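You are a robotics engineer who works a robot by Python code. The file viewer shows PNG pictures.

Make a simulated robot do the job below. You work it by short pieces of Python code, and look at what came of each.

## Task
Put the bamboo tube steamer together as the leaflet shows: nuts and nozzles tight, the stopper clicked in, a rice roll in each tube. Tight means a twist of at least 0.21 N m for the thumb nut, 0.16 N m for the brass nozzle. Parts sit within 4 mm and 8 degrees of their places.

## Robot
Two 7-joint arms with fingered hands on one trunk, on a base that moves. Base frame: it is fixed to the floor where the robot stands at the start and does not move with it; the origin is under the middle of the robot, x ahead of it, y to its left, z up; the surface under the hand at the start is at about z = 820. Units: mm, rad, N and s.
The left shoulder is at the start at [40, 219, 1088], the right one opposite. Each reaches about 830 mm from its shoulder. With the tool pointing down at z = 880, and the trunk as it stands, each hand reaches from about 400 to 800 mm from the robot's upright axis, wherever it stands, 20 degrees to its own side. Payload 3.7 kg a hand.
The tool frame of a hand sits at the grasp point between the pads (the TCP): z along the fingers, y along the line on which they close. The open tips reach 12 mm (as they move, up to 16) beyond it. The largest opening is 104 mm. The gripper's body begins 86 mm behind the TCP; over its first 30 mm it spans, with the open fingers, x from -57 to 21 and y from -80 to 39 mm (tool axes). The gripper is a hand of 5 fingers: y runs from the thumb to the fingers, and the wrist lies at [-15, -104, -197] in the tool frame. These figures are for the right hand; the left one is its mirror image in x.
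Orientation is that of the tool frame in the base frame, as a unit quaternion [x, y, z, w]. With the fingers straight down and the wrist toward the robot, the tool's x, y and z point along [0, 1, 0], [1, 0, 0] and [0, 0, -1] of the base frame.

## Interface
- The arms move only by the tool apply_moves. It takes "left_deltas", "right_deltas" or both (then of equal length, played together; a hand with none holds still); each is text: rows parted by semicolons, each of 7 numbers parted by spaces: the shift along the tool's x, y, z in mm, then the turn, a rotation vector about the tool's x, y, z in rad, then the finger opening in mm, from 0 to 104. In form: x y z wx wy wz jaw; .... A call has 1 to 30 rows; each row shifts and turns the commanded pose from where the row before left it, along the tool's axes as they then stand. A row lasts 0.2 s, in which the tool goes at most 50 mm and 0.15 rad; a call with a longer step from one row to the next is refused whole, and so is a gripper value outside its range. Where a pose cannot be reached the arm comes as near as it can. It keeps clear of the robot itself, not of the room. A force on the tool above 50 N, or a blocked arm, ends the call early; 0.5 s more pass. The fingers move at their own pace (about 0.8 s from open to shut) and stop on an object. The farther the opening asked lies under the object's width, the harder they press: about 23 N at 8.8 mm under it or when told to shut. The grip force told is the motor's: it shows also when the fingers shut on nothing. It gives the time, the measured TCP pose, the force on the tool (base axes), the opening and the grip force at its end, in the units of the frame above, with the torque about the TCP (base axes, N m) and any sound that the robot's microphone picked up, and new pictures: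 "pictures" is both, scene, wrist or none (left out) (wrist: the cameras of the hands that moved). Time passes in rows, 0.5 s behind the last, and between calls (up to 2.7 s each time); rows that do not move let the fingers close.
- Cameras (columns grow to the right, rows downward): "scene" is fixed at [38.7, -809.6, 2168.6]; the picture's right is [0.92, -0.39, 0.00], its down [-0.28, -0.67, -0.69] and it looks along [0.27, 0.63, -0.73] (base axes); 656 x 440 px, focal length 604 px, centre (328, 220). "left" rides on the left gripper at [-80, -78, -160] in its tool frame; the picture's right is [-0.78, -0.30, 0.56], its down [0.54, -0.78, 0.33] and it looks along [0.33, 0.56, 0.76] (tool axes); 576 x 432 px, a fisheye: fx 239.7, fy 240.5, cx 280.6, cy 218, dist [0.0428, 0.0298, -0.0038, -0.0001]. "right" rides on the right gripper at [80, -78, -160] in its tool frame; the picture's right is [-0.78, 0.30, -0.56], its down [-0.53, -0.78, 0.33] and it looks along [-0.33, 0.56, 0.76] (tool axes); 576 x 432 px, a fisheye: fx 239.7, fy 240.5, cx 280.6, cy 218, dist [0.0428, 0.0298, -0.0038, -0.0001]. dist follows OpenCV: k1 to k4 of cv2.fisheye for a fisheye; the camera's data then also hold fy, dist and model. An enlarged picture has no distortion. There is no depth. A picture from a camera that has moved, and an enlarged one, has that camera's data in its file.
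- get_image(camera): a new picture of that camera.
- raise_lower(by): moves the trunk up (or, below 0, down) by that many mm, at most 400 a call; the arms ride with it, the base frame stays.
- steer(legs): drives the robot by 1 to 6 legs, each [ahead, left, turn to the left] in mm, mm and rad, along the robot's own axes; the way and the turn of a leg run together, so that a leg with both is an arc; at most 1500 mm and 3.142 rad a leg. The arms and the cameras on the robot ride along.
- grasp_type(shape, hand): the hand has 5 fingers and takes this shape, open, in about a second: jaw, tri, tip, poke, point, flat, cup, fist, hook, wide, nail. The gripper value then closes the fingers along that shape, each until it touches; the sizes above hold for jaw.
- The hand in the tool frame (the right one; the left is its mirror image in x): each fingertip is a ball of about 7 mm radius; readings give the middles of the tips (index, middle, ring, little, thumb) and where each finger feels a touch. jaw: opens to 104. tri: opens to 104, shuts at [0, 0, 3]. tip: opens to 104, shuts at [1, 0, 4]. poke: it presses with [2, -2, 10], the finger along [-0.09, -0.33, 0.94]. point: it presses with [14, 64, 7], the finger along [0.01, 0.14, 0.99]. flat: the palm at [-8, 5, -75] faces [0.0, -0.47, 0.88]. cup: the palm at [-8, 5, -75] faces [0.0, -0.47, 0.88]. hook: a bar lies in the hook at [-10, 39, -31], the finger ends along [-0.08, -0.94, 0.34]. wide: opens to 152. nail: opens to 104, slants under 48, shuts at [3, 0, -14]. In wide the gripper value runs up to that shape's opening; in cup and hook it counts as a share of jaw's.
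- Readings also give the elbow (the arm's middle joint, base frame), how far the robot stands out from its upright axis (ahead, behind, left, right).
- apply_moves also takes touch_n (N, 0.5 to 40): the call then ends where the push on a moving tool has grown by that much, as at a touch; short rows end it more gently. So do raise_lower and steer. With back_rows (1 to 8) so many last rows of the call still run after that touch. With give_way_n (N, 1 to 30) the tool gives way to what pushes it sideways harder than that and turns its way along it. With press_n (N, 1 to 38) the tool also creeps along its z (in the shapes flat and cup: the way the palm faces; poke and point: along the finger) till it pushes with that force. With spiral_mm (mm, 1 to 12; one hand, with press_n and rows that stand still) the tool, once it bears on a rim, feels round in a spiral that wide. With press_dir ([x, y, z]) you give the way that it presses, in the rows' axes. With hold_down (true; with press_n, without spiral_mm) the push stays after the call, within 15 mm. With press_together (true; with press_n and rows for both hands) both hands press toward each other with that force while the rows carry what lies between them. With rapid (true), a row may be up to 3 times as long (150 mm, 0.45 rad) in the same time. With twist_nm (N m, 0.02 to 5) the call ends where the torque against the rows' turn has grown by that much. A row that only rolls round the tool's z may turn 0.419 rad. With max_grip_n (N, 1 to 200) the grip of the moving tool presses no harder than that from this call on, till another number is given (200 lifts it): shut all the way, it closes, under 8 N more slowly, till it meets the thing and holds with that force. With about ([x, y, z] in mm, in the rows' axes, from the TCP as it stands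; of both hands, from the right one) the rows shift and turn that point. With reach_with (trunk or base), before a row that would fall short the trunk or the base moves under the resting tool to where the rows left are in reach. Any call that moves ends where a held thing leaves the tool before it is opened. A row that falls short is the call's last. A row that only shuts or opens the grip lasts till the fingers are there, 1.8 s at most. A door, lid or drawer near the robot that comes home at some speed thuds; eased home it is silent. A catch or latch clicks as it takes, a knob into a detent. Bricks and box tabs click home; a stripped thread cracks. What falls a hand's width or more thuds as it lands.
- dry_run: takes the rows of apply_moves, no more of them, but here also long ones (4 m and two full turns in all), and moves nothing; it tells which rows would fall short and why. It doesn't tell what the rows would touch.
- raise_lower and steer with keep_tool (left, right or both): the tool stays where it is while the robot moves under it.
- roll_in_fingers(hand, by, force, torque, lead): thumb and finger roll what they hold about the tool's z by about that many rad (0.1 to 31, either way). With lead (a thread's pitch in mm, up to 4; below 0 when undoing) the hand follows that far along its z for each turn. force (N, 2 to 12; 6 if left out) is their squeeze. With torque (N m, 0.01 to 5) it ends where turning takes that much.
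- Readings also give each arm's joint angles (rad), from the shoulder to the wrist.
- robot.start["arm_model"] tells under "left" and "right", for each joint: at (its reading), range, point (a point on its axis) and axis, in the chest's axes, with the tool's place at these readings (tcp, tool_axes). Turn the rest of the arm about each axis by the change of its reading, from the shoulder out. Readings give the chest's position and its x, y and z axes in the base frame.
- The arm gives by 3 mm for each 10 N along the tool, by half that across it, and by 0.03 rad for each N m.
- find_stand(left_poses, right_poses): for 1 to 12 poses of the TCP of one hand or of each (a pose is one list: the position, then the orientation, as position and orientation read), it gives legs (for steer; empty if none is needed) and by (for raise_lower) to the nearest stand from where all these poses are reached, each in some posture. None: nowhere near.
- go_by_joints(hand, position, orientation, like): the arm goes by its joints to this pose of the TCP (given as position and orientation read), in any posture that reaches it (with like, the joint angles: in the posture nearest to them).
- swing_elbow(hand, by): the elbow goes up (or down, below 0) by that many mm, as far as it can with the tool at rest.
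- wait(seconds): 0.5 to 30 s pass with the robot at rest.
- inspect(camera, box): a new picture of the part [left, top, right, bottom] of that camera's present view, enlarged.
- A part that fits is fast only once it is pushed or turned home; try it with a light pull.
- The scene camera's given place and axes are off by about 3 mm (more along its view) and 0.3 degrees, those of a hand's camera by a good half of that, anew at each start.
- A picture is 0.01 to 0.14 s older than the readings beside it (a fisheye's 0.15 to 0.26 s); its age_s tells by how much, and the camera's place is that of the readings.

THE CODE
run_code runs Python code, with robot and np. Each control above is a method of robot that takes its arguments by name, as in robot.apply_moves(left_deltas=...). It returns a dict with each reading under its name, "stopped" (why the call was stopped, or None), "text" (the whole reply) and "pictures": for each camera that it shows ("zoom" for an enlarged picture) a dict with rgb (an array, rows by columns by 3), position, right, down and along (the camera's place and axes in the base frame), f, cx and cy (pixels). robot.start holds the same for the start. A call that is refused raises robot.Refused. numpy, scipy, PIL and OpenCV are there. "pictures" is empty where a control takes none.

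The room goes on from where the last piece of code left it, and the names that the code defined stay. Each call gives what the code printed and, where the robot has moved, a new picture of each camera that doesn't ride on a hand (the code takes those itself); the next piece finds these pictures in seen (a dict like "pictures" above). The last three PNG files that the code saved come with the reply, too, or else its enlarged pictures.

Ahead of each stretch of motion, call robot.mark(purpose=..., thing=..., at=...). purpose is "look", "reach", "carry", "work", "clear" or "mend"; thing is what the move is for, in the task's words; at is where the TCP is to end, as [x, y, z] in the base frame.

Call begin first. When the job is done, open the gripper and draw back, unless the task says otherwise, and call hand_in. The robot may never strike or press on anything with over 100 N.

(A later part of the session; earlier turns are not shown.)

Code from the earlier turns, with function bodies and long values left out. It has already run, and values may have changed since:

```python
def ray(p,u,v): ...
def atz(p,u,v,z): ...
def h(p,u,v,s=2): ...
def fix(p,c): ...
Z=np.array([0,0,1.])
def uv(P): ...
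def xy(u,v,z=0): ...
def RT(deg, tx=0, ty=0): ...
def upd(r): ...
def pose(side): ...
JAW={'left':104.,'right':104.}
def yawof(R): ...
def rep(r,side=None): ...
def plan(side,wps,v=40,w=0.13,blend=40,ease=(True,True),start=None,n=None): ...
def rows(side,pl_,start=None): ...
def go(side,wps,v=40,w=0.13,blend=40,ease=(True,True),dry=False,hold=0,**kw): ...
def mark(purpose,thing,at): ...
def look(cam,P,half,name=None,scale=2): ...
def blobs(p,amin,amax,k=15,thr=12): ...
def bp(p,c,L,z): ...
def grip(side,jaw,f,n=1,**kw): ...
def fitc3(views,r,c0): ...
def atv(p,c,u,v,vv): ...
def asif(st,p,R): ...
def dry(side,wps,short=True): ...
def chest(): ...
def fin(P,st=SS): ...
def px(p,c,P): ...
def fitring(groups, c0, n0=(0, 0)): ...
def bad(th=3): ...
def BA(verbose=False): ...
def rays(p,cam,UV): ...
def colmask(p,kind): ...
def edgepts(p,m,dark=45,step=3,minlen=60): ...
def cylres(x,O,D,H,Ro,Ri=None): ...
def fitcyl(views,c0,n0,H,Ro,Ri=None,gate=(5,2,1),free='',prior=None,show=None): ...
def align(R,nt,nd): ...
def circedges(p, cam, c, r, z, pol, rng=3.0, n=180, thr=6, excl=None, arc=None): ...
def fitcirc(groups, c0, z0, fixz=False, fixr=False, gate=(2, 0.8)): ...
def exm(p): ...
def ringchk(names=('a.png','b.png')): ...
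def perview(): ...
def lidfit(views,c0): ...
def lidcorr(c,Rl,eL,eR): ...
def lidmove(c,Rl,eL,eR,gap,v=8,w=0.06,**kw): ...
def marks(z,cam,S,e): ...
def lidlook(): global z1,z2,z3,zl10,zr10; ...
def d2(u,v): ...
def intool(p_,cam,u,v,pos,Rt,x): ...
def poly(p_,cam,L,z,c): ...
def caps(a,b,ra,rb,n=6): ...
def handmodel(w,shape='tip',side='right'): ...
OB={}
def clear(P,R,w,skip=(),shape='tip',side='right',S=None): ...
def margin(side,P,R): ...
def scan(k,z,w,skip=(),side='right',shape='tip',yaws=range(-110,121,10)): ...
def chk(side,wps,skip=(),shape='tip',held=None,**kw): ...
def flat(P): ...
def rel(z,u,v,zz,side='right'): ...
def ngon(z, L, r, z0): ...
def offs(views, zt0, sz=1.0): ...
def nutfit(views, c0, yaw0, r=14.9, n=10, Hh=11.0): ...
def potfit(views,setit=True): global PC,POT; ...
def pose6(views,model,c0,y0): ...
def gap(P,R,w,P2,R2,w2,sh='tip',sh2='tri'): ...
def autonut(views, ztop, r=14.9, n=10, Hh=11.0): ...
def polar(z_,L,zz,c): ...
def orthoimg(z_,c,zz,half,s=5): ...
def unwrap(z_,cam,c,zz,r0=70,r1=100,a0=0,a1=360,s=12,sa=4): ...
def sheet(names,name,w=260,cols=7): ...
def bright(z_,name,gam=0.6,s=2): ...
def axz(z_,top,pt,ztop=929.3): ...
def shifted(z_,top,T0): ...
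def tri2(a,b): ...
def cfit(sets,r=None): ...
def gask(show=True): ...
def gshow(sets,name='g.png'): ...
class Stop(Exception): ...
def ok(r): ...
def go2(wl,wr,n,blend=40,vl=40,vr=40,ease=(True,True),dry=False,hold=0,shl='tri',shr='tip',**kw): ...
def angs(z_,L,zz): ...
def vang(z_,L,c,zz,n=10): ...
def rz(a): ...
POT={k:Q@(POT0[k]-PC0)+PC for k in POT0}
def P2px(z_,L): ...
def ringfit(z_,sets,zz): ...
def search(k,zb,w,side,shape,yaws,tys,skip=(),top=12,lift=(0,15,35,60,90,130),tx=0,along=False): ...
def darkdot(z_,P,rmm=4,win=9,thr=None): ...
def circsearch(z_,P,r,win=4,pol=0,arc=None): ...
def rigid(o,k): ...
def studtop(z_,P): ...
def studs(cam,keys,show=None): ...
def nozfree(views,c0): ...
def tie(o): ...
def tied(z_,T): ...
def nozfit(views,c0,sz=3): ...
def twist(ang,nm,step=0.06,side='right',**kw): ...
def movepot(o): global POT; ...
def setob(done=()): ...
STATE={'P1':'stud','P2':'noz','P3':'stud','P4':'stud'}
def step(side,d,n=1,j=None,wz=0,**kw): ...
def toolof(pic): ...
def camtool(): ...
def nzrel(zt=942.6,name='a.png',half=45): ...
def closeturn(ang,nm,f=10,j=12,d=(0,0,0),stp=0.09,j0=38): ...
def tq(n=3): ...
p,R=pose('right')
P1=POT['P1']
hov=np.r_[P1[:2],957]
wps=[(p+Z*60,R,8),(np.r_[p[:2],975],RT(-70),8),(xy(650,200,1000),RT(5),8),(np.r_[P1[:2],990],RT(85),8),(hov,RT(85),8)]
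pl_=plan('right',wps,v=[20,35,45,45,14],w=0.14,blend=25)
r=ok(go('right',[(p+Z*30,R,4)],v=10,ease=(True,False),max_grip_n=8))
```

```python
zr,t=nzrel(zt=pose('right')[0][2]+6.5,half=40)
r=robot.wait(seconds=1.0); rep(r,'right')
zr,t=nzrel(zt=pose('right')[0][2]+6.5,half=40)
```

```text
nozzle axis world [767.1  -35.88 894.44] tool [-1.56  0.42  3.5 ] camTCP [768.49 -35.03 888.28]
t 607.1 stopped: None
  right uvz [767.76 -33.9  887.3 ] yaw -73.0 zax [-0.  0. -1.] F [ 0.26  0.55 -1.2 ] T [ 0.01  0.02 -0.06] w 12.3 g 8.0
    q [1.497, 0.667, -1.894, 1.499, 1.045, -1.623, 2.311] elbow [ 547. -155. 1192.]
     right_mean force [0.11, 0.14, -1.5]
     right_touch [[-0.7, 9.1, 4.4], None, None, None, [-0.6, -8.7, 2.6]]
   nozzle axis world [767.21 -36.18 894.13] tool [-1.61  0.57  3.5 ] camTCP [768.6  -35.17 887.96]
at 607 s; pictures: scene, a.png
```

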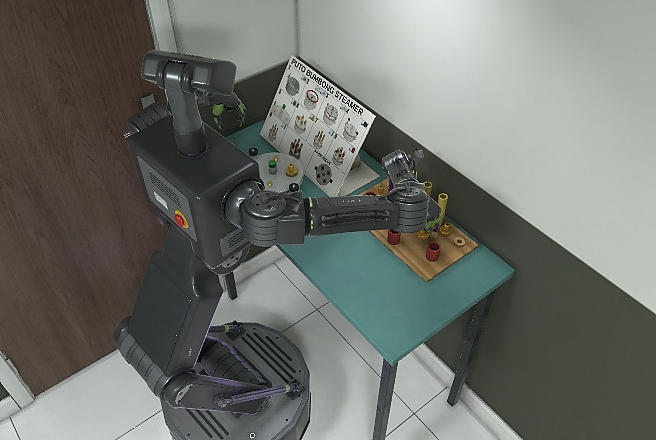

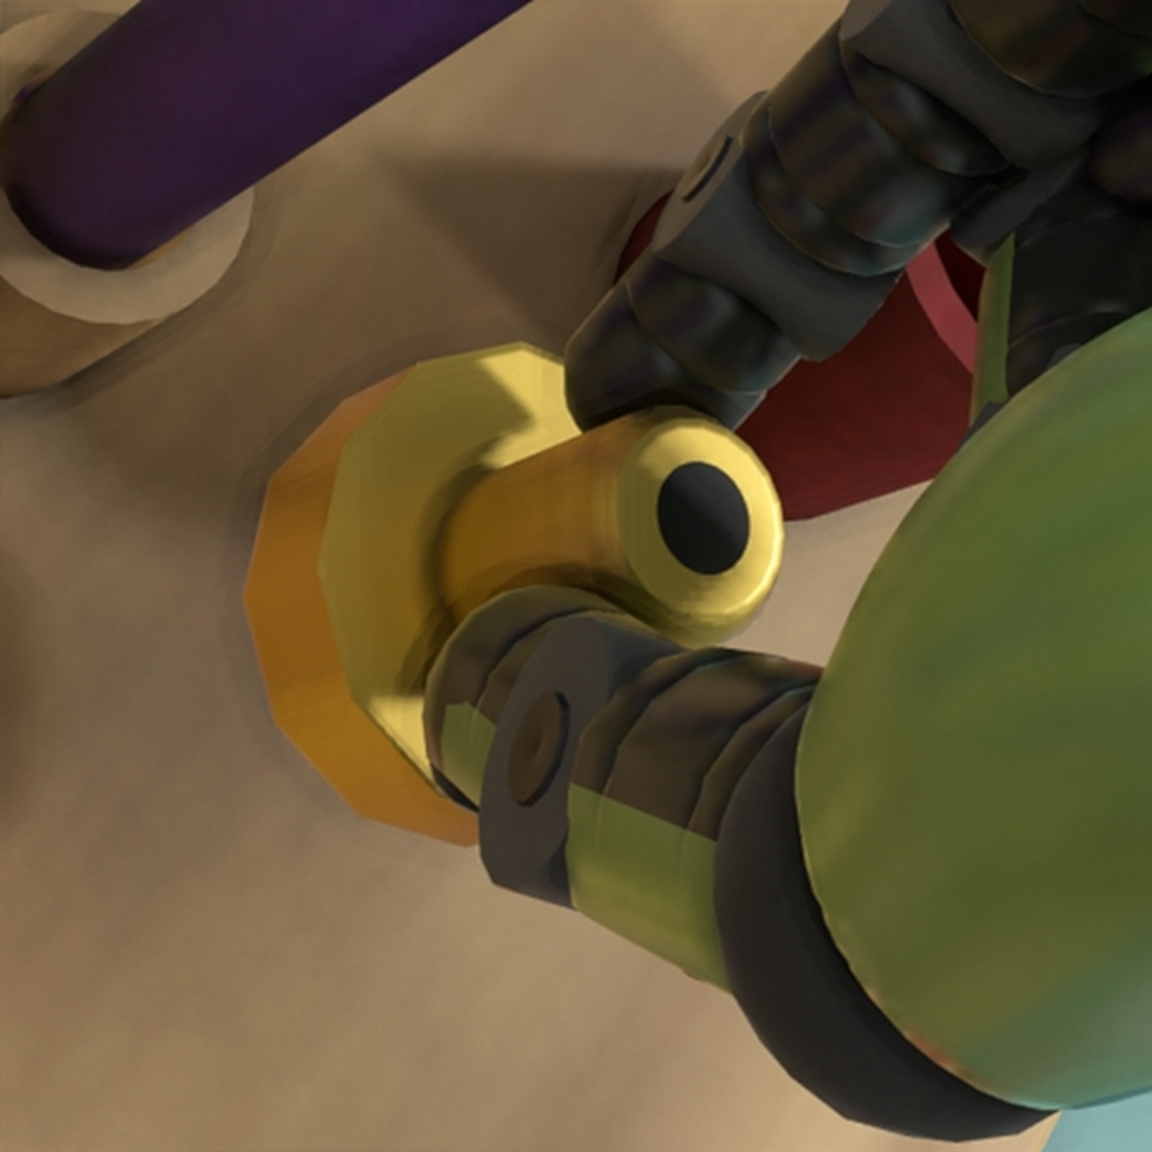

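```python
p,R=pose('right'); Rp=RT(85); hov=np.r_[P1[:2],954]-Rp@np.array([-1.3,0.4,0])
wps=[(np.r_[p[:2],930],R,4),(np.r_[p[:2],978],RT(-70),4),(xy(650,200,1000),RT(5),4),(np.r_[hov[:2],990],Rp,4),(hov,Rp,4)]
r=ok(go('right',wps,v=[25,35,45,45,14],w=0.14,blend=22,hold=1))
```

```text
t 613.3 stopped: None
  > right joints allow a turn about the tool's z of: [1.745, -1.222]
  right uvz [590.46 447.57 955.2 ] yaw 84.7 zax [-0.  0. -1.] F [ 0.31 -0.4  -0.9 ] T [0.01 0.02 0.01] w 12.2 g 8.1
    q [1.553, 0.005, -1.773, 1.497, 1.463, -0.726, 0.176] elbow [ 583.   53. 1209.]
     right_touch [[-1.0, 9.4, 3.9], None, None, None, [-1.7, -6.9, 2.3]]
at 613 s; pictures: scene
```

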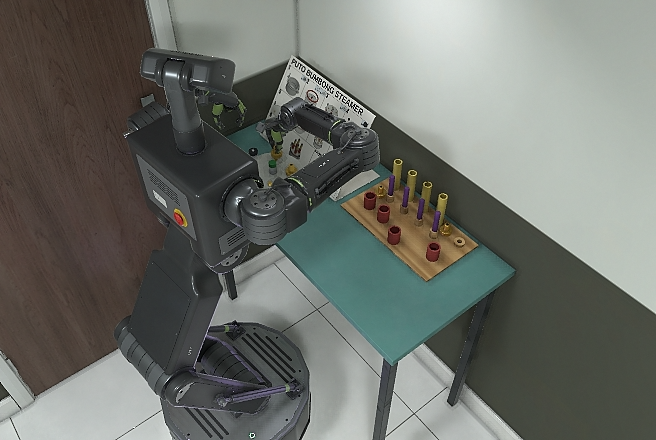

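```python
p,R=pose('right')
zr=look('right',POT['P1']+Z*16,35,'a.png'); zl=look('left',POT['P1']+Z*16,35,'b.png')
print(darkdot(zr,p+Z*6.5,win=14),darkdot(zl,p+Z*6.5,win=14))
orr=studs('right',('P3','P4')); ol=studs('left',('P1','P3','P4'))
```

```text
[864.72 500.69] [407.  344.9]
   right P3 [509.44 363.99 918.6 ] d [-0.03 -0.42  0.  ] r 4.84 e 0.02
   right P4 [507.3  446.38 918.6 ] d [ 0.15 -0.45  0.  ] r 4.81 e 0.03
   left P1 [593.33 455.83 918.62] d [4.22 6.81 0.  ] r 7.19 e 0.50
   left P3 [508.32 363.77 918.6 ] d [-1.14 -0.63  0.  ] r 4.81 e 0.03
   left P4 [506.14 446.33 918.6 ] d [-1.01 -0.5   0.  ] r 4.82 e 0.03
at 613 s; pictures: a.png, b.png
```

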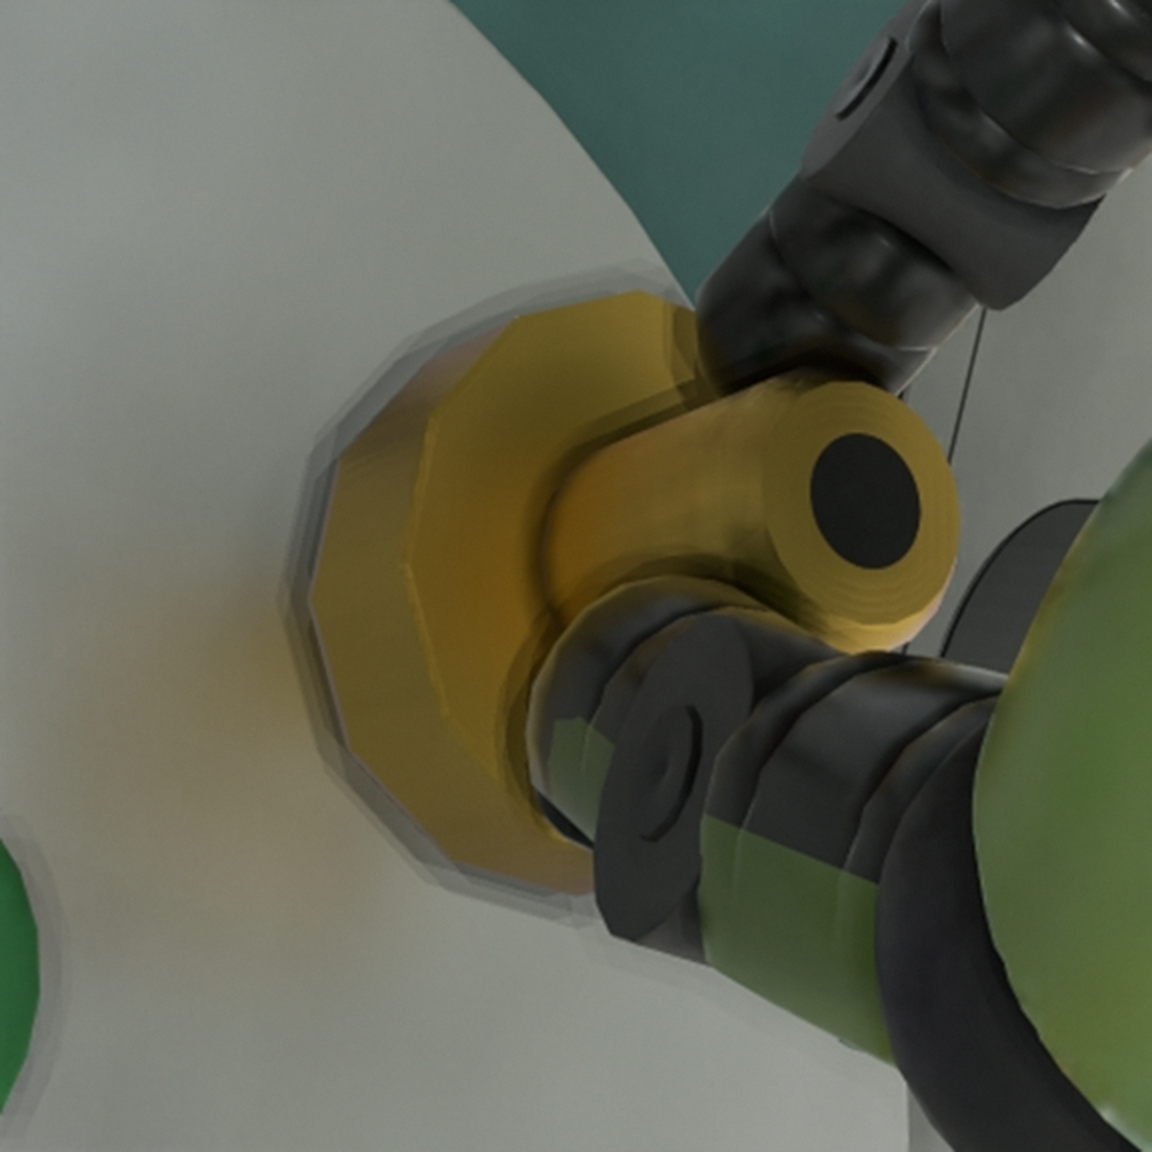

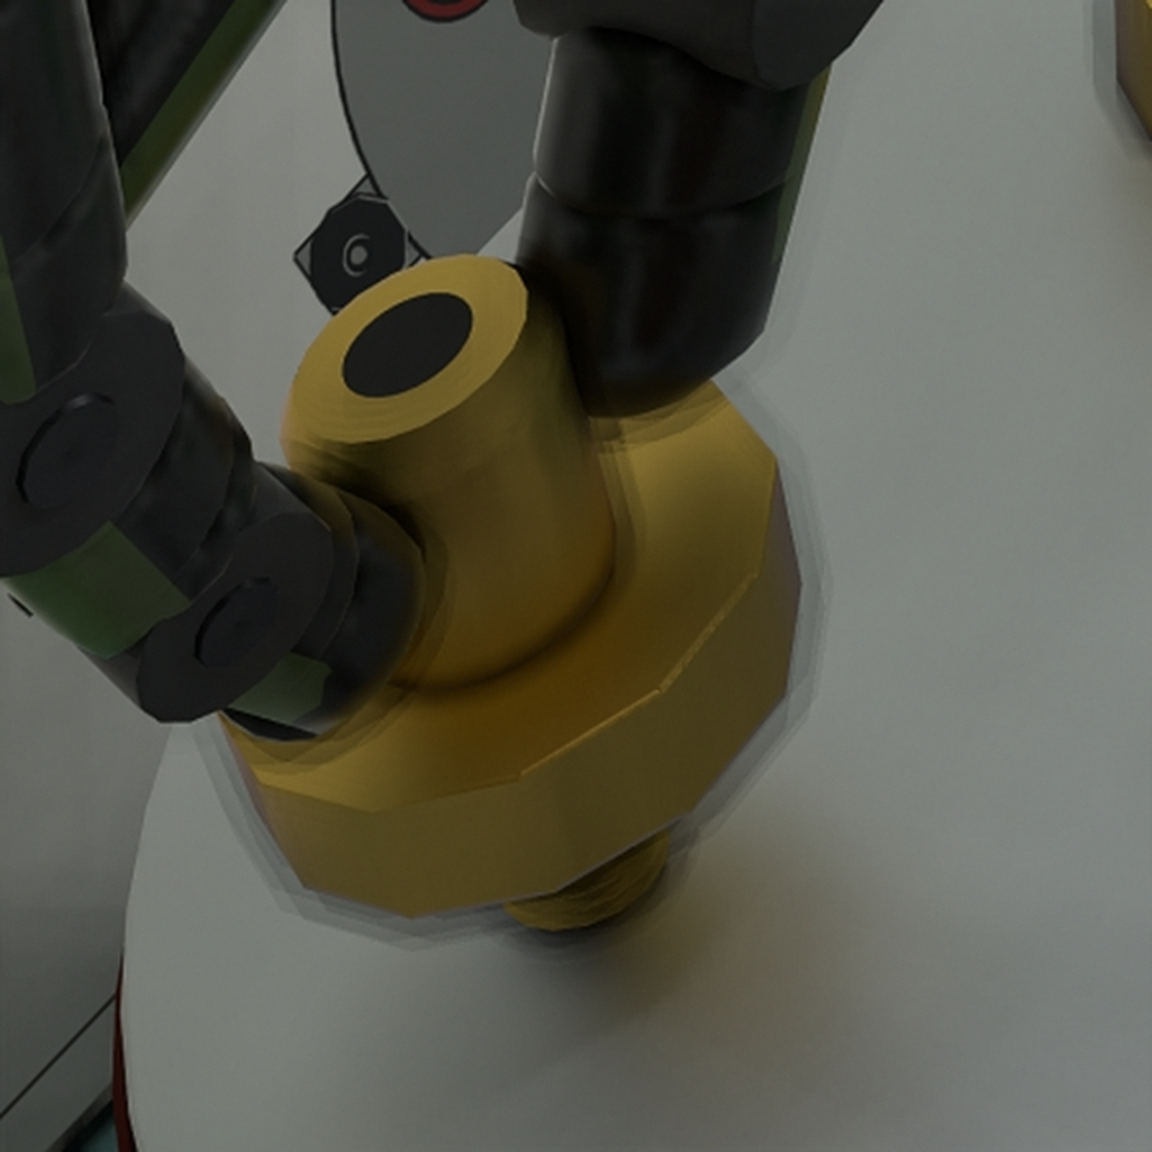

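```python
def dots(cam,keys,zt=942.6):
    o={}
    for k in keys:
        P=np.r_[POT[k][:2],zt]
        try:
            z_=look(cam,P,16); dd=darkdot(z_,P,win=8); c=atz(fix(z_,cam),*h(z_,*dd)[1:],zt); o[k]=np.r_[c[:2],POT[k][2]]; print('  ',cam,'dot',k,uv(c),'d',uv(o[k]-POT[k]))
        except Exception as e: print('  ',cam,k,'no dot')
    return o
print(dots('left',('P2',)),dots('right',('P2',)))
vr=(tied(zr,tie(orr)),(864.7,500.7),[(640,290),(520,316),(432,420),(405,565),(445,712)],[(336,460),(309,600),(346,745),(449,862)])
vl=(tied(zl,tie(ol)),(407,345),[(262,783),(373,810),(521,777),(661,690),(756,574),(777,458)],[(305,887),(412,917),(556,890),(690,812),(785,697),(802,582)])
t,n,b=nozfit([vr,vl],p+Z*6.5)
for v_ in (vr,vl): nozfit([v_],p+Z*6.5)
print('P1',uv(POT['P1']),'d',uv(b-POT['P1']))
A=np.array([POT[k][:2] for k in('P1','P2','P3','P4')]); print([np.linalg.norm(A[i]-A[(i+1)%4]).round(2) for i in range(4)],np.linalg.norm(A[0]-A[2]),np.linalg.norm(A[1]-A[3]))
```

```text
left dot P2 [590.61 366.17 942.6 ] d [-0.91 -0.44  0.  ]
   right dot P2 [591.58 366.14 942.6 ] d [ 0.06 -0.47  0.  ]
{'P2': array([472.16, 509.87, 918.6 ])} {'P2': array([473.11, 510.1 , 918.6 ])}
  nozzle top [593.81 449.62 959.71] n [0.03 0.02 1.  ] bottom [592.74 448.9  925.03] rms 0.51
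  nozzle top [594.09 449.91 958.87] n [0.04 0.02 1.  ] bottom [592.86 449.2  924.2 ] rms 0.47
  nozzle top [593.65 449.89 960.03] n [0.03 0.03 1.  ] bottom [592.72 448.99 925.35] rms 0.32
P1 [589.11 449.02 918.62] d [ 3.63 -0.12  6.41]
[np.float64(82.44), np.float64(82.08), np.float64(82.46), np.float64(81.99)] 116.2058627282109 116.40925089227021
at 613 s; pictures: 881_zoom.png, 883_zoom.png
```

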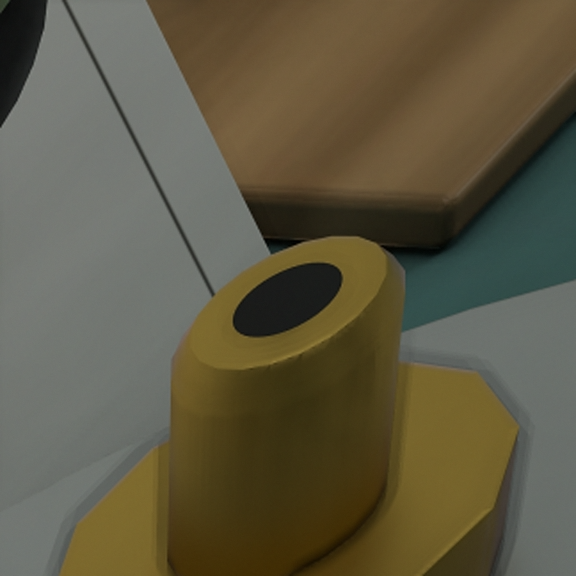

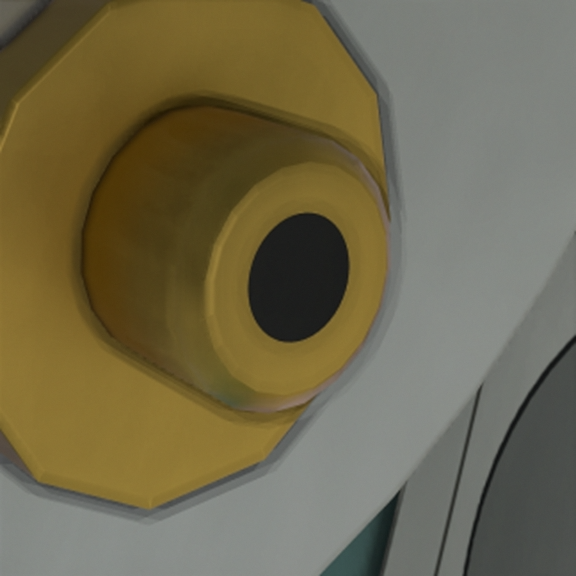

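```python
top0,bot0=t.copy(),b.copy()
p,R=pose('right'); d=POT['P1']-b; d[2]=-4.3
r=ok(go('right',[(p+d,R,4)],v=3,ease=(False,False),hold=2))
```

```text
t 614.2 stopped: None
  > right joints allow a turn about the tool's z of: [1.745, -1.222]
  right uvz [586.01 448.38 951.1 ] yaw 84.7 zax [-0.  0. -1.] F [-0.44 -0.09 -1.3 ] T [-0.01 -0.02  0.02] w 12.2 g 8.0
    q [1.546, 0.002, -1.78, 1.504, 1.442, -0.721, 0.197] elbow [ 582.   54. 1210.]
     right_mean force [0.16, -0.04, -1.63]
     right_touch [[-0.9, 8.8, 3.9], None, None, None, [-1.6, -6.9, 3.0]]
at 614 s; pictures: scene
```

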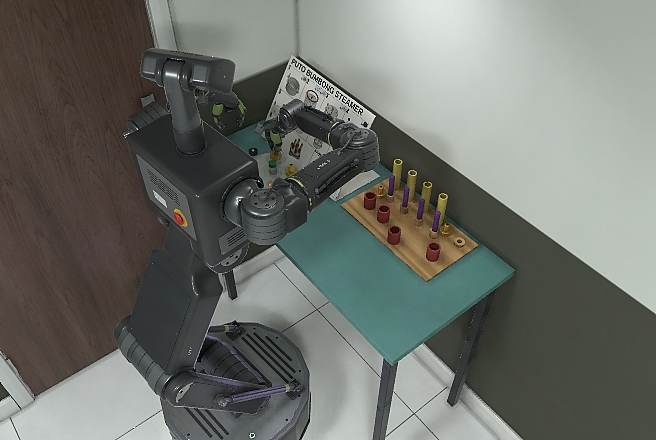

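```python
def refs(cam,skip):
    ks=[k for k in('P1','P2','P3','P4') if k!=skip]
    o=studs(cam,[k for k in ks if STATE[k]=='stud']); o.update(dots(cam,[k for k in ks if STATE[k]=='noz']))
    # drop outliers
    D={k:o[k]-POT[k] for k in o}; m=np.median(list(D.values()),0)
    return {k:o[k] for k in o if np.linalg.norm(D[k]-m)<1.5}
def heldtop(k,guess,names=('a.png','b.png')):
    rs=[];zs=[]
    for cam,nm in zip(('right','left'),names):
        z_=look(cam,POT[k]+Z*16,35,nm); dd=darkdot(z_,guess,win=14); zs.append(z_)
        if dd is None: print('no dot',cam); continue
        q=fix(tied(z_,tie(refs(cam,k))),cam); rs.append(ray(q,*h(z_,*dd)[1:]))
    A=sum(np.eye(3)-np.outer(d_,d_) for o_,d_ in rs); bb=sum((np.eye(3)-np.outer(d_,d_))@o_ for o_,d_ in rs); P=np.linalg.solve(A,bb)
    print('held top',uv(P),'miss',[np.linalg.norm(np.cross(P-o_,d_)).round(2) for o_,d_ in rs]); return P,zs
p,R=pose('right')
T,(zr,zl)=heldtop('P1',p+Z*5)
print('bottom',uv(T+bot0-top0),'d',uv(T+bot0-top0-POT['P1']))
```

```text
right P3 [508.68 365.16 918.6 ] d [-0.78  0.76  0.  ] r 4.82 e 0.02
   right P4 [506.39 447.39 918.6 ] d [-0.76  0.57  0.  ] r 4.80 e 0.02
   right dot P2 [590.57 367.47 942.6 ] d [-0.94  0.85  0.  ]
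   left P3 [508.32 363.6  918.6 ] d [-1.15 -0.8   0.  ] r 4.82 e 0.03
   left P4 [506.14 446.19 918.6 ] d [-1.02 -0.64  0.  ] r 4.82 e 0.03
   left dot P2 [590.62 366.03 942.6 ] d [-0.9  -0.59  0.  ]
held top [590.83 449.16 954.94] miss [np.float64(0.24), np.float64(0.24)]
bottom [589.75 448.44 920.27] d [ 0.64 -0.58  1.65]
at 614 s; pictures: a.png, b.png
```

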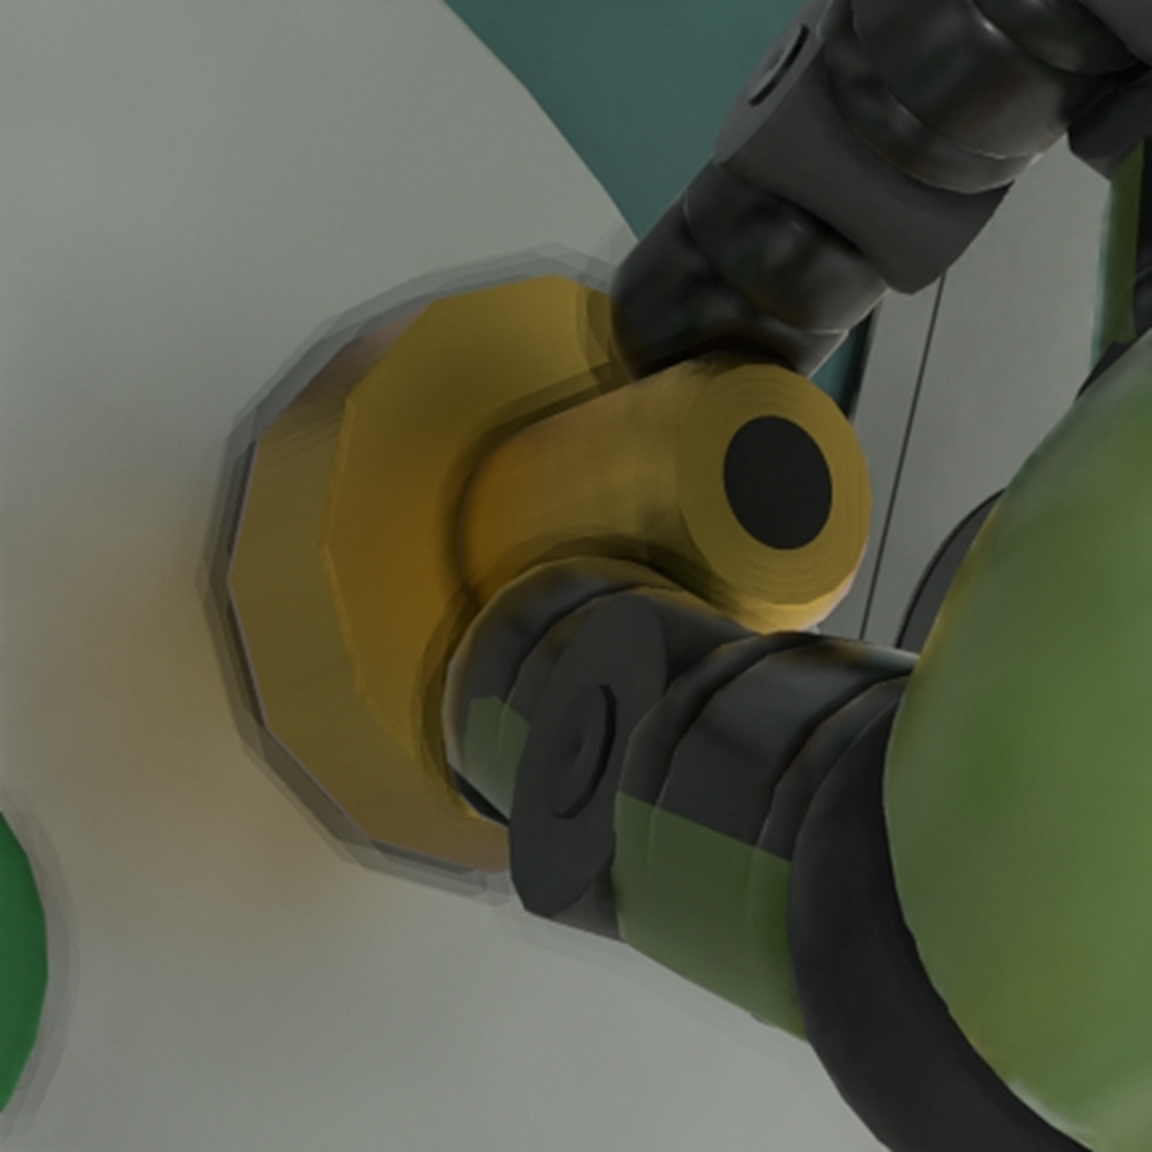

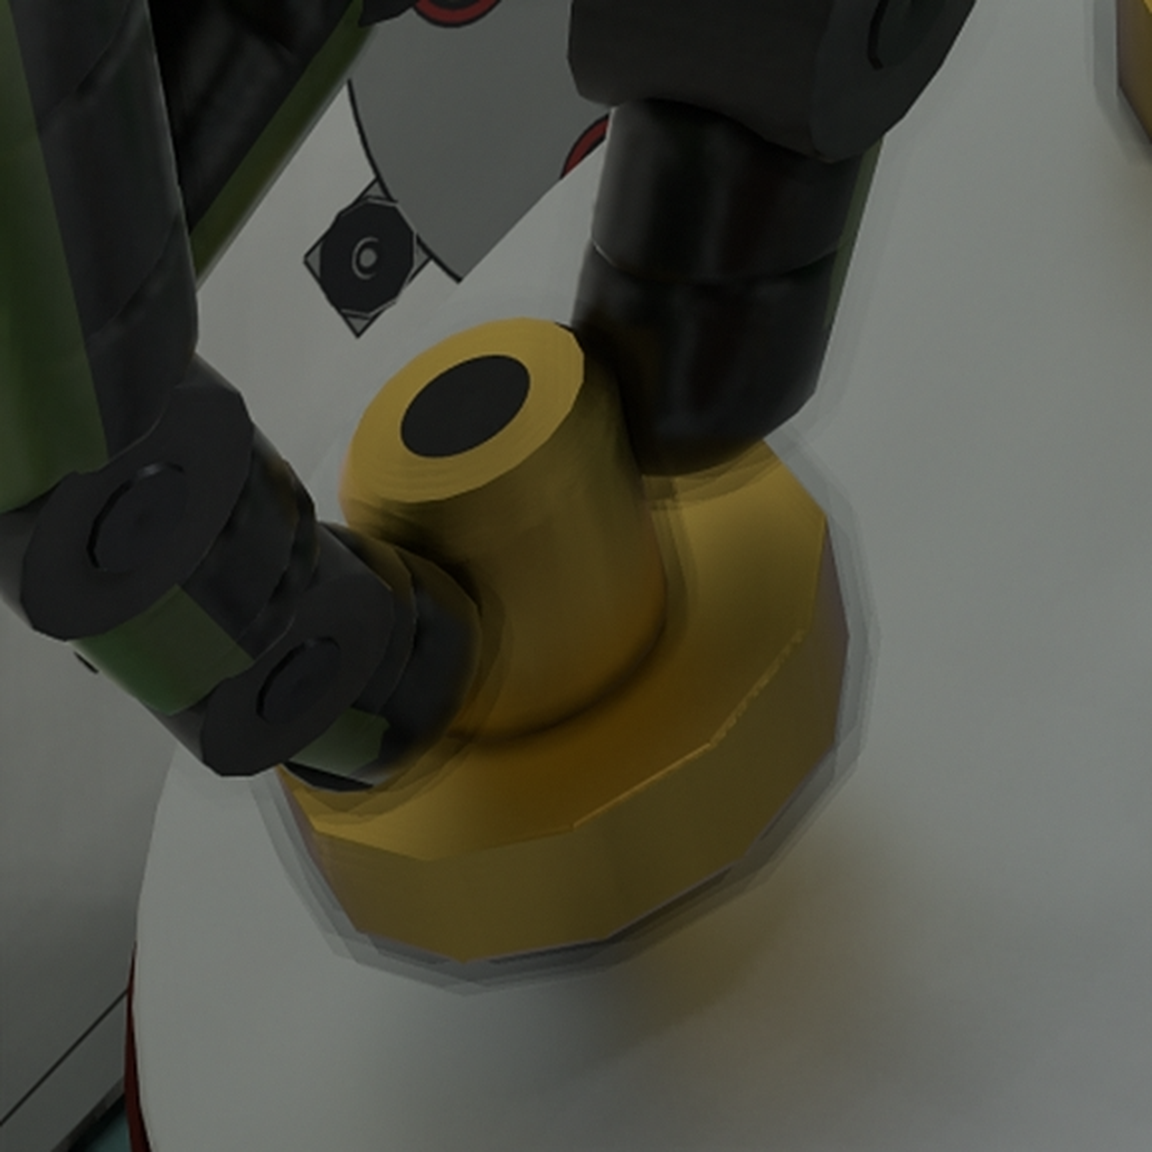

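```python
p,R=pose('right'); d=xy(-0.8,0.3,0)-xy(0,0,0)
r=go('right',[(p+d-Z*1.5,R,4),(p+d-Z*11,R,4)],v=1.5,blend=0.5,ease=(False,False),touch_n=2.8,hold=1)
```

```text
t 616.4 stopped: stopped in row 9 (right hand): the force on the tool changed by as much as was asked; the commanded pose now lies on the row's line, as far along as the tool got
  > right joints allow a turn about the tool's z of: [1.745, -1.222]
  > stopped in row 9 (right hand): the force on the tool changed by as much as was asked; the commanded pose now lies on the row's line, as far along as the tool got
  right uvz [585.34 448.57 941.7 ] yaw 84.7 zax [-0.  0. -1.] F [ 0.85  0.08 -1.5 ] T [0.04 0.01 0.02] w 11.5 g 8.0
    q [1.541, 0.0, -1.792, 1.506, 1.431, -0.709, 0.204] elbow [ 582.   56. 1207.]
     right_touch [[-1.1, 8.2, 3.7], None, None, None, [-0.8, -7.1, 3.1]]
at 616 s; pictures: scene
```

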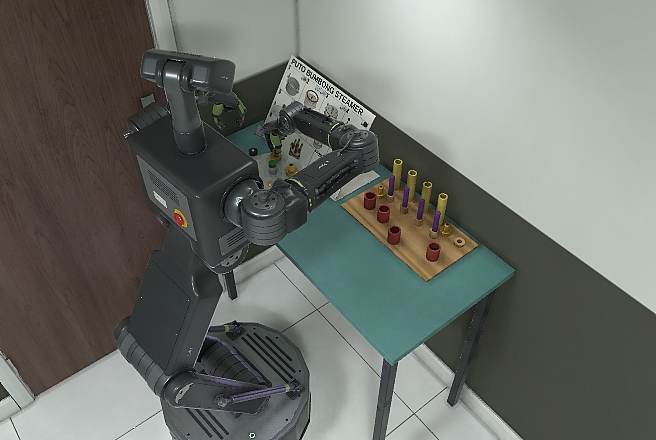

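```python
p,R=pose('right')
T,(zr,zl)=heldtop('P1',p+Z*5); print(uv(T-POT['P1']))
_,t=nzrel(zt=T[2],name=None)
```

```text
right P3 [508.42 363.27 918.6 ] d [-1.05 -1.13  0.  ] r 4.86 e 0.02
   right P4 [506.03 446.15 918.6 ] d [-1.12 -0.67  0.  ] r 4.85 e 0.03
   right dot P2 [591.07 365.67 942.6 ] d [-0.45 -0.94  0.  ]
   left P3 [508.28 363.6  918.6 ] d [-1.19 -0.8   0.  ] r 4.82 e 0.03
   left P4 [506.02 446.23 918.6 ] d [-1.13 -0.59  0.  ] r 4.82 e 0.03
   left dot P2 [590.66 366.03 942.6 ] d [-0.86 -0.58  0.  ]
held top [589.58 449.17 947.91] miss [np.float64(0.03), np.float64(0.03)]
[ 0.47  0.15 29.3 ]
   nozzle axis world [588.25 448.04 948.66] tool [-2.63  0.68  3.49] camTCP [585.58 447.6  943.19]
at 616 s; pictures: a.png, b.png
```

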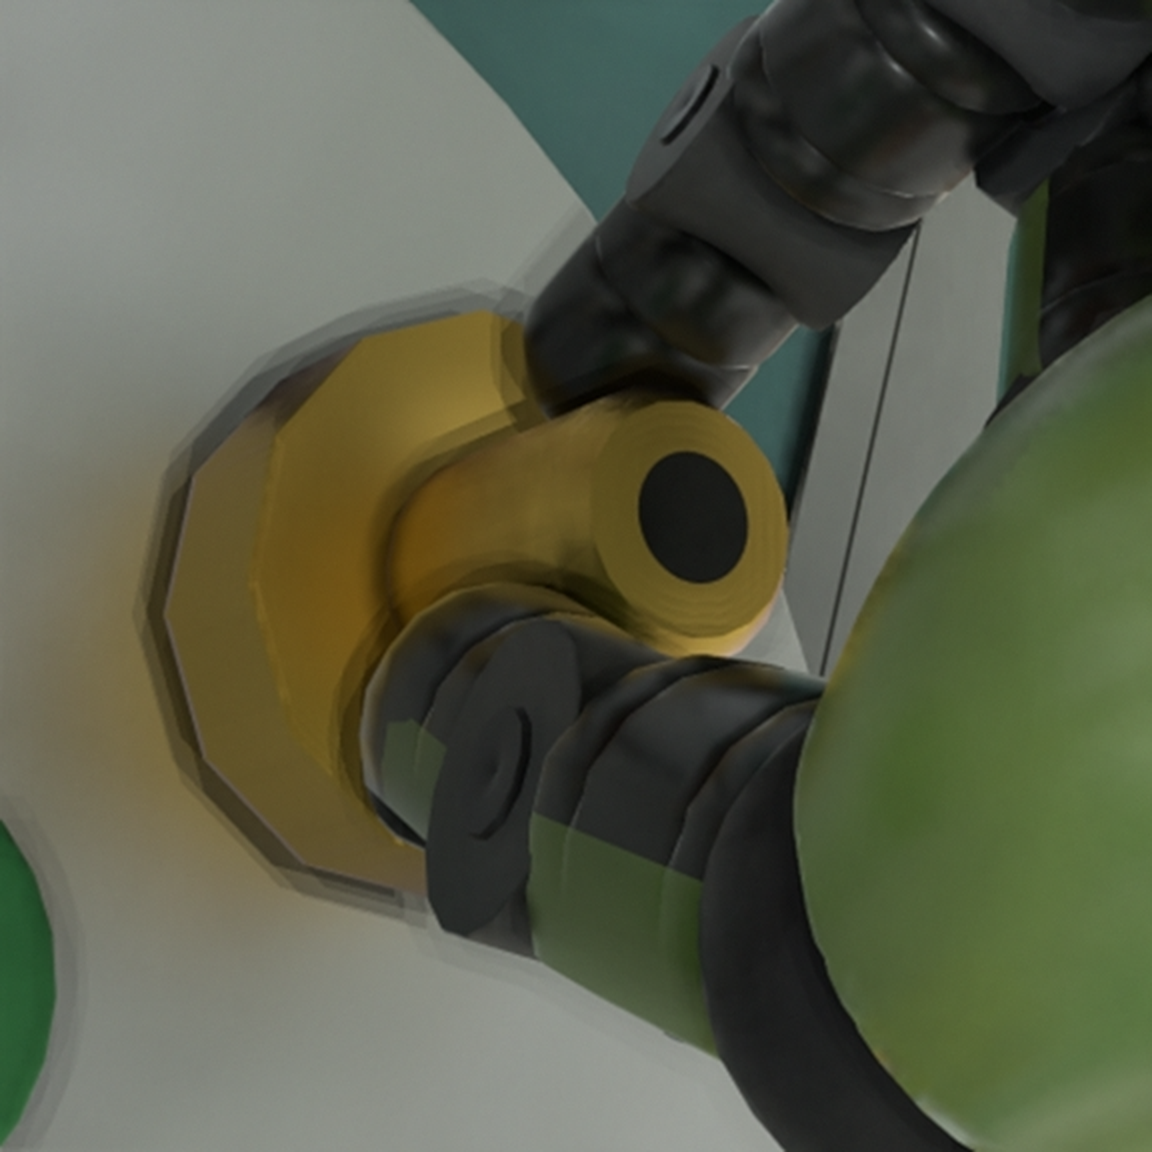

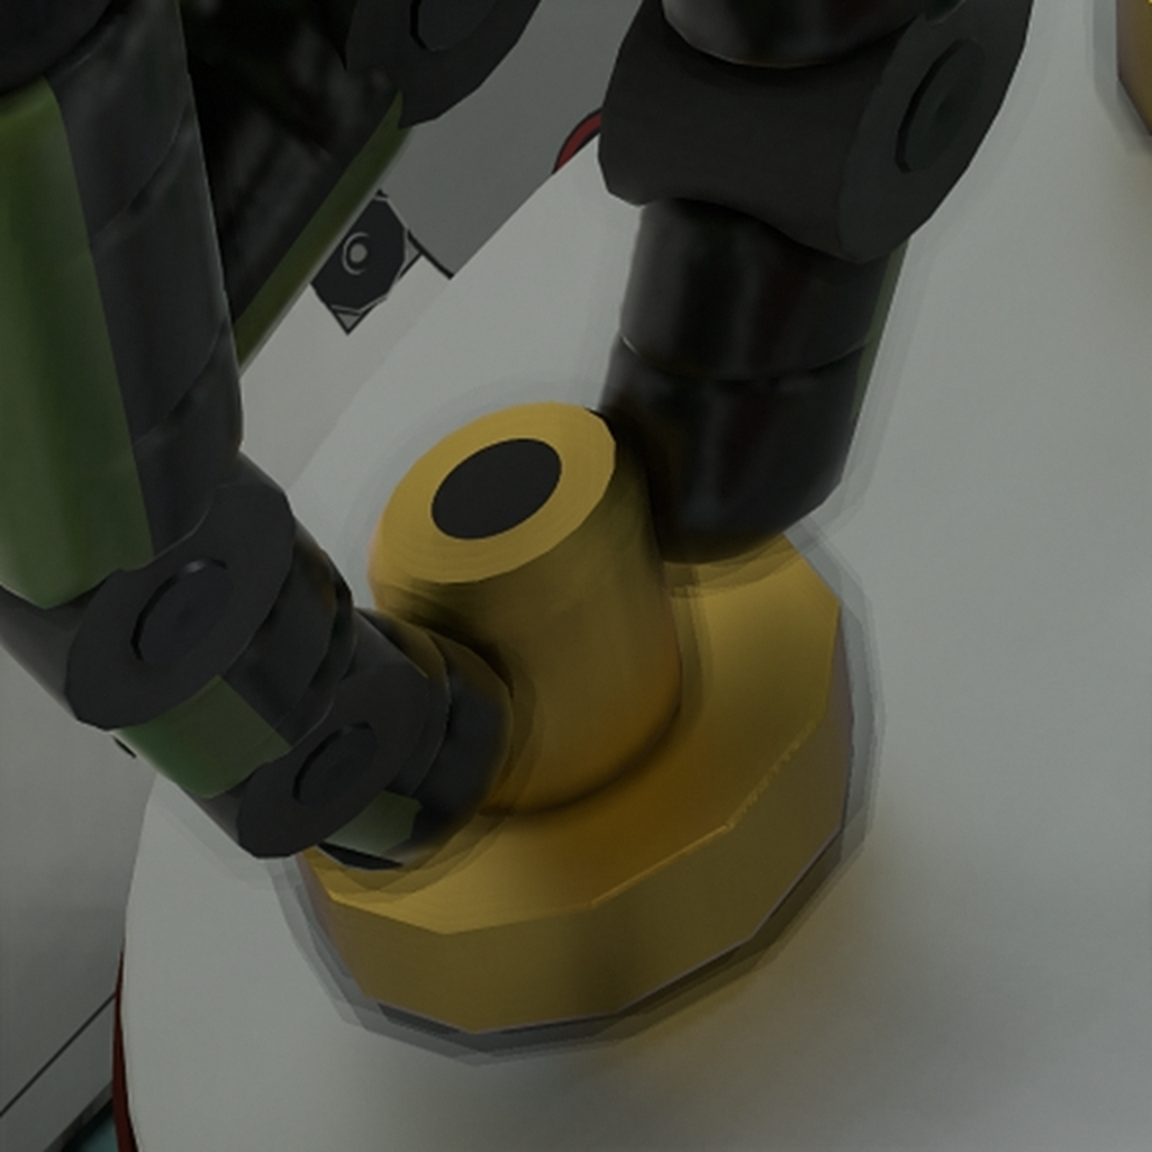

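```python
mark('work','brass nozzle',p-Z*5)
r=robot.apply_moves(right_deltas='0 0 0 0 0 0 21;-2.3 0.5 0 0 0 0 21',max_grip_n=4); JAW['right']=21; ok(rep(r,'right'))
r=robot.roll_in_fingers(hand='right',by=21.7,force=4,lead=1.5); rep(r,'right'); JAW['right']=22
```

```text
t 617.9 stopped: None
  > right joints allow a turn about the tool's z of: [1.745, -1.222]
  right uvz [588.35 448.98 942.7 ] yaw 84.7 zax [-0.  0. -1.] F [ 0.66  0.13 -0.5 ] T [-0.03 -0.   -0.02] w 20.8 g 0.0
    q [1.538, -0.003, -1.791, 1.492, 1.44, -0.709, 0.19] elbow [ 581.   54. 1206.]
t 624.9 stopped: it turns too hard, or the strokes slip, at about 0.04 N m
  > fingers rolled: 1.484
  > strokes: 2
  > stopped: it turns too hard, or the strokes slip, at about 0.04 N m
  right uvz [588.32 448.47 942.5 ] yaw 84.7 zax [-0.  0. -1.] F [ 0.23 -0.68  0.1 ] T [-0.03 -0.   -0.01] w 21.9 g 0.0
    q [1.538, -0.002, -1.791, 1.494, 1.438, -0.709, 0.192] elbow [ 581.   56. 1205.]
     right_mean force [-0.26, 0.51, 0.13]
at 625 s; pictures: scene
```

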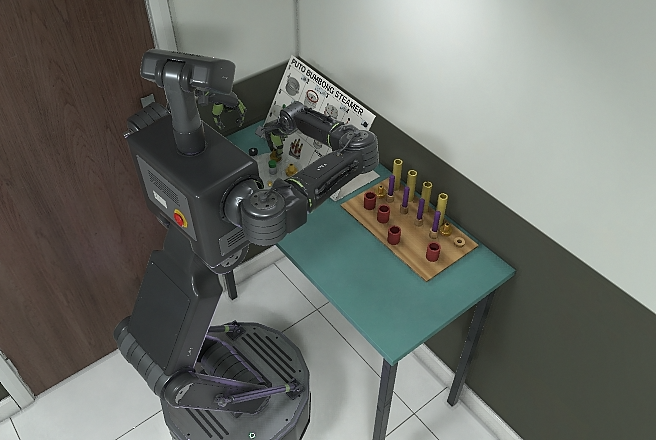

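```python
p,R=pose('right')
T,(zr,zl)=heldtop('P1',p+Z*6); print(uv(T-POT['P1']))
_,t=nzrel(zt=T[2],name=None)
```

```text
right P3 [507.65 365.   918.6 ] d [-1.82  0.6   0.  ] r 4.85 e 0.02
   right P4 [505.3  447.68 918.6 ] d [-1.85  0.85  0.  ] r 4.84 e 0.02
   right dot P2 [589.98 367.29 942.6 ] d [-1.54  0.68  0.  ]
   left P3 [508.03 363.75 918.6 ] d [-1.43 -0.65  0.  ] r 4.81 e 0.03
   left P4 [505.81 446.29 918.6 ] d [-1.34 -0.54  0.  ] r 4.82 e 0.03
   left dot P2 [590.35 366.18 942.6 ] d [-1.17 -0.44  0.  ]
held top [589.53 449.08 947.36] miss [np.float64(0.01), np.float64(0.01)]
[ 0.42  0.06 28.75]
   nozzle axis world [587.95 449.9  947.15] tool [-0.35  0.59  3.5 ] camTCP [587.56 449.34 942.08]
at 625 s; pictures: a.png, b.png
```

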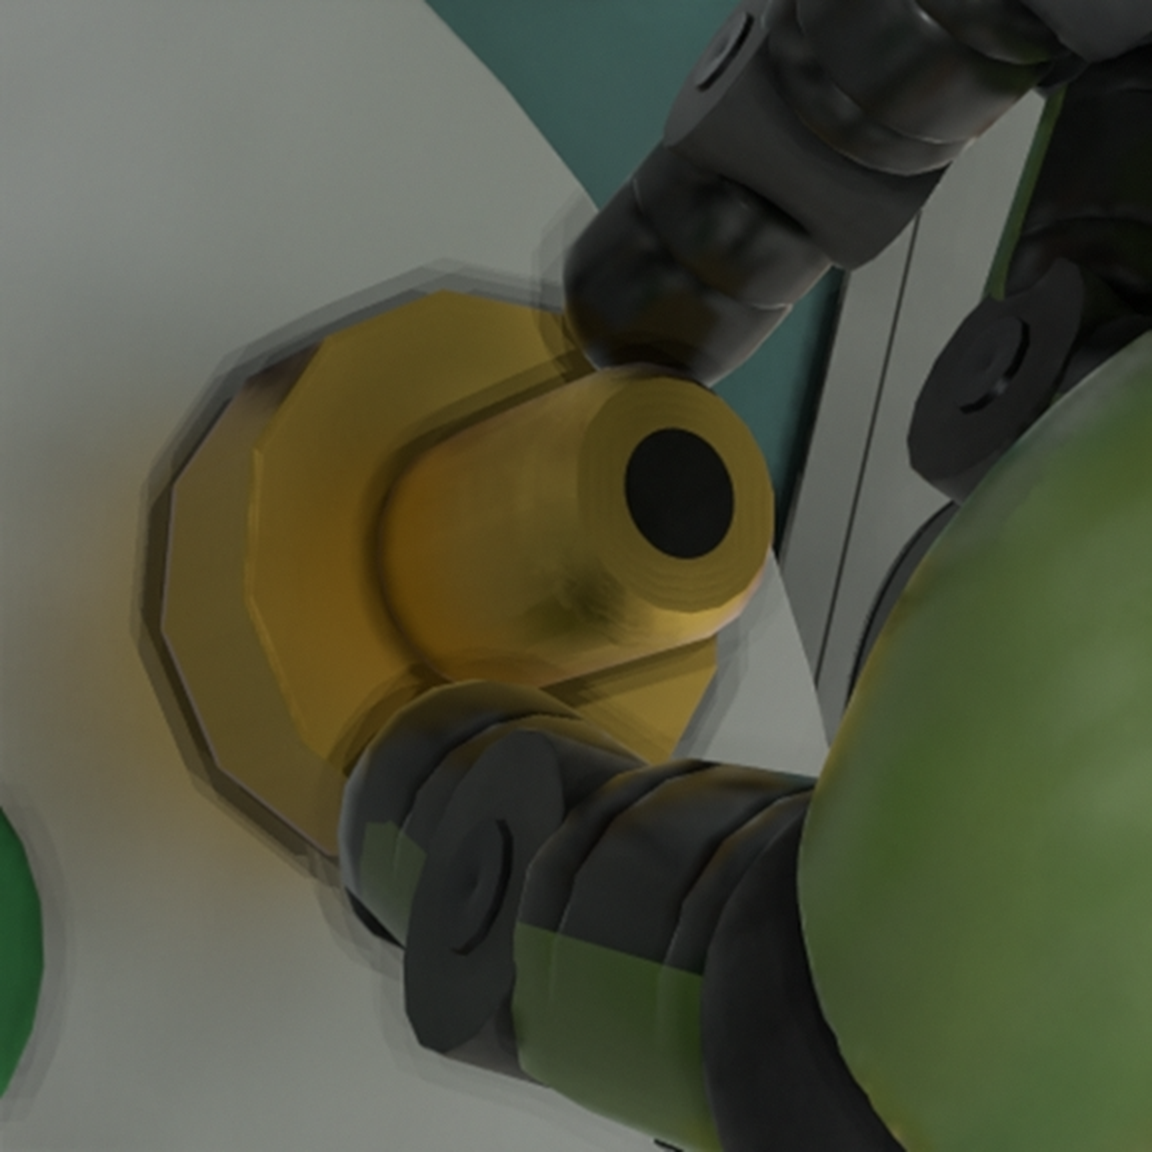

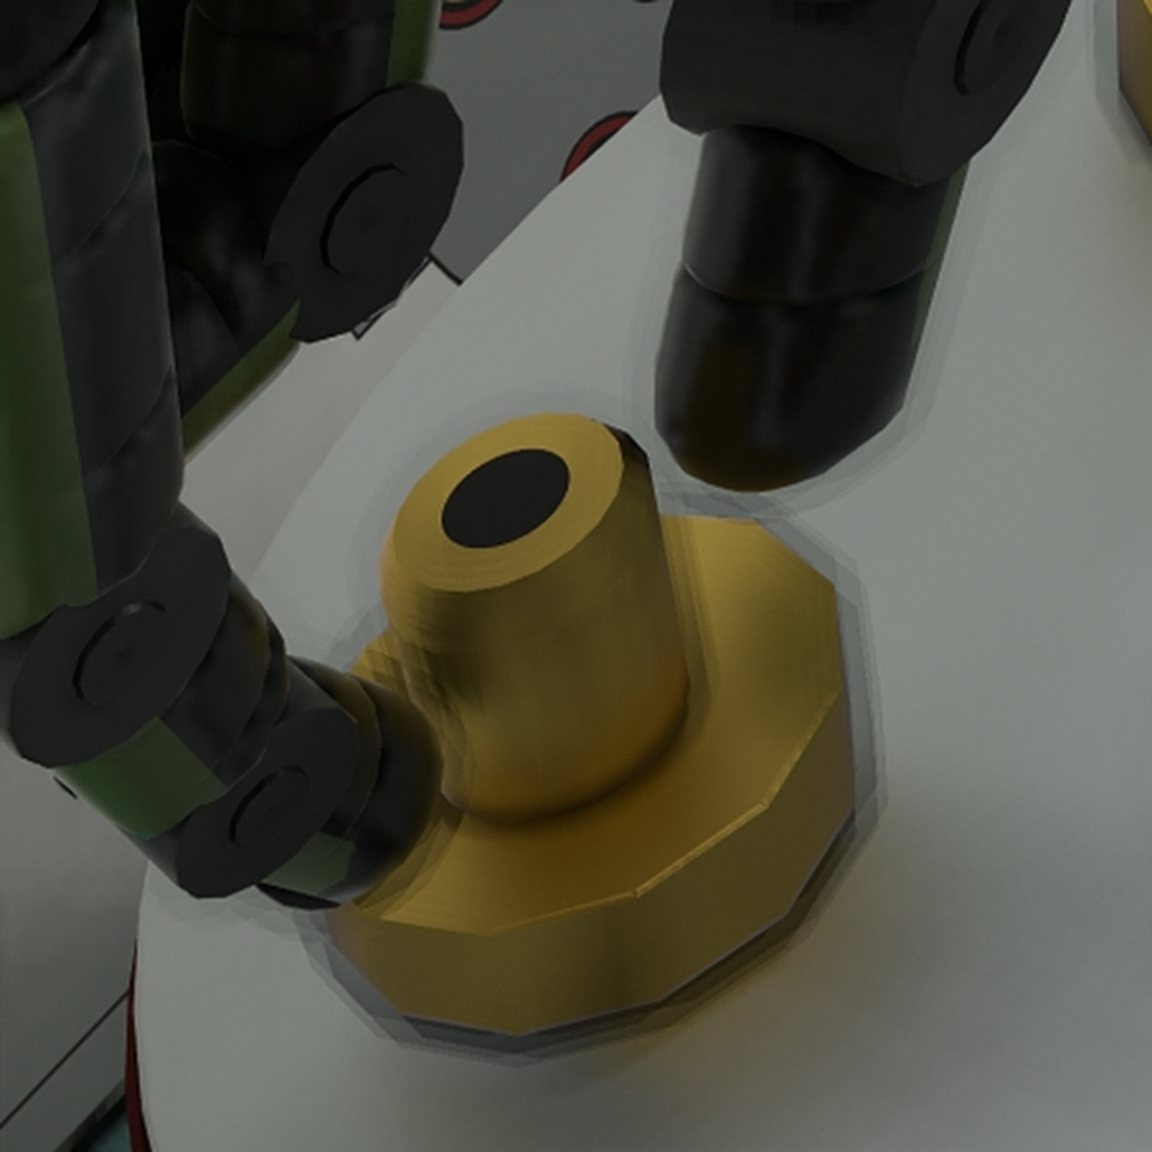

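```python
r=robot.roll_in_fingers(hand='right',by=21,force=5,lead=1.5); rep(r,'right'); JAW['right']=22
```

```text
t 631.9 stopped: it turns too hard, or the strokes slip, at about 0.04 N m
  > fingers rolled: 1.501
  > strokes: 2
  > stopped: it turns too hard, or the strokes slip, at about 0.04 N m
  right uvz [588.25 448.59 942.4 ] yaw 84.7 zax [-0.  0. -1.] F [ 0.07 -0.12 -0.4 ] T [0.03 0.02 0.01] w 19.8 g 0.0
    q [1.538, -0.002, -1.791, 1.494, 1.438, -0.709, 0.192] elbow [ 581.   56. 1205.]
     right_mean force [-0.59, 1.51, 0.26]
at 632 s; pictures: scene
```

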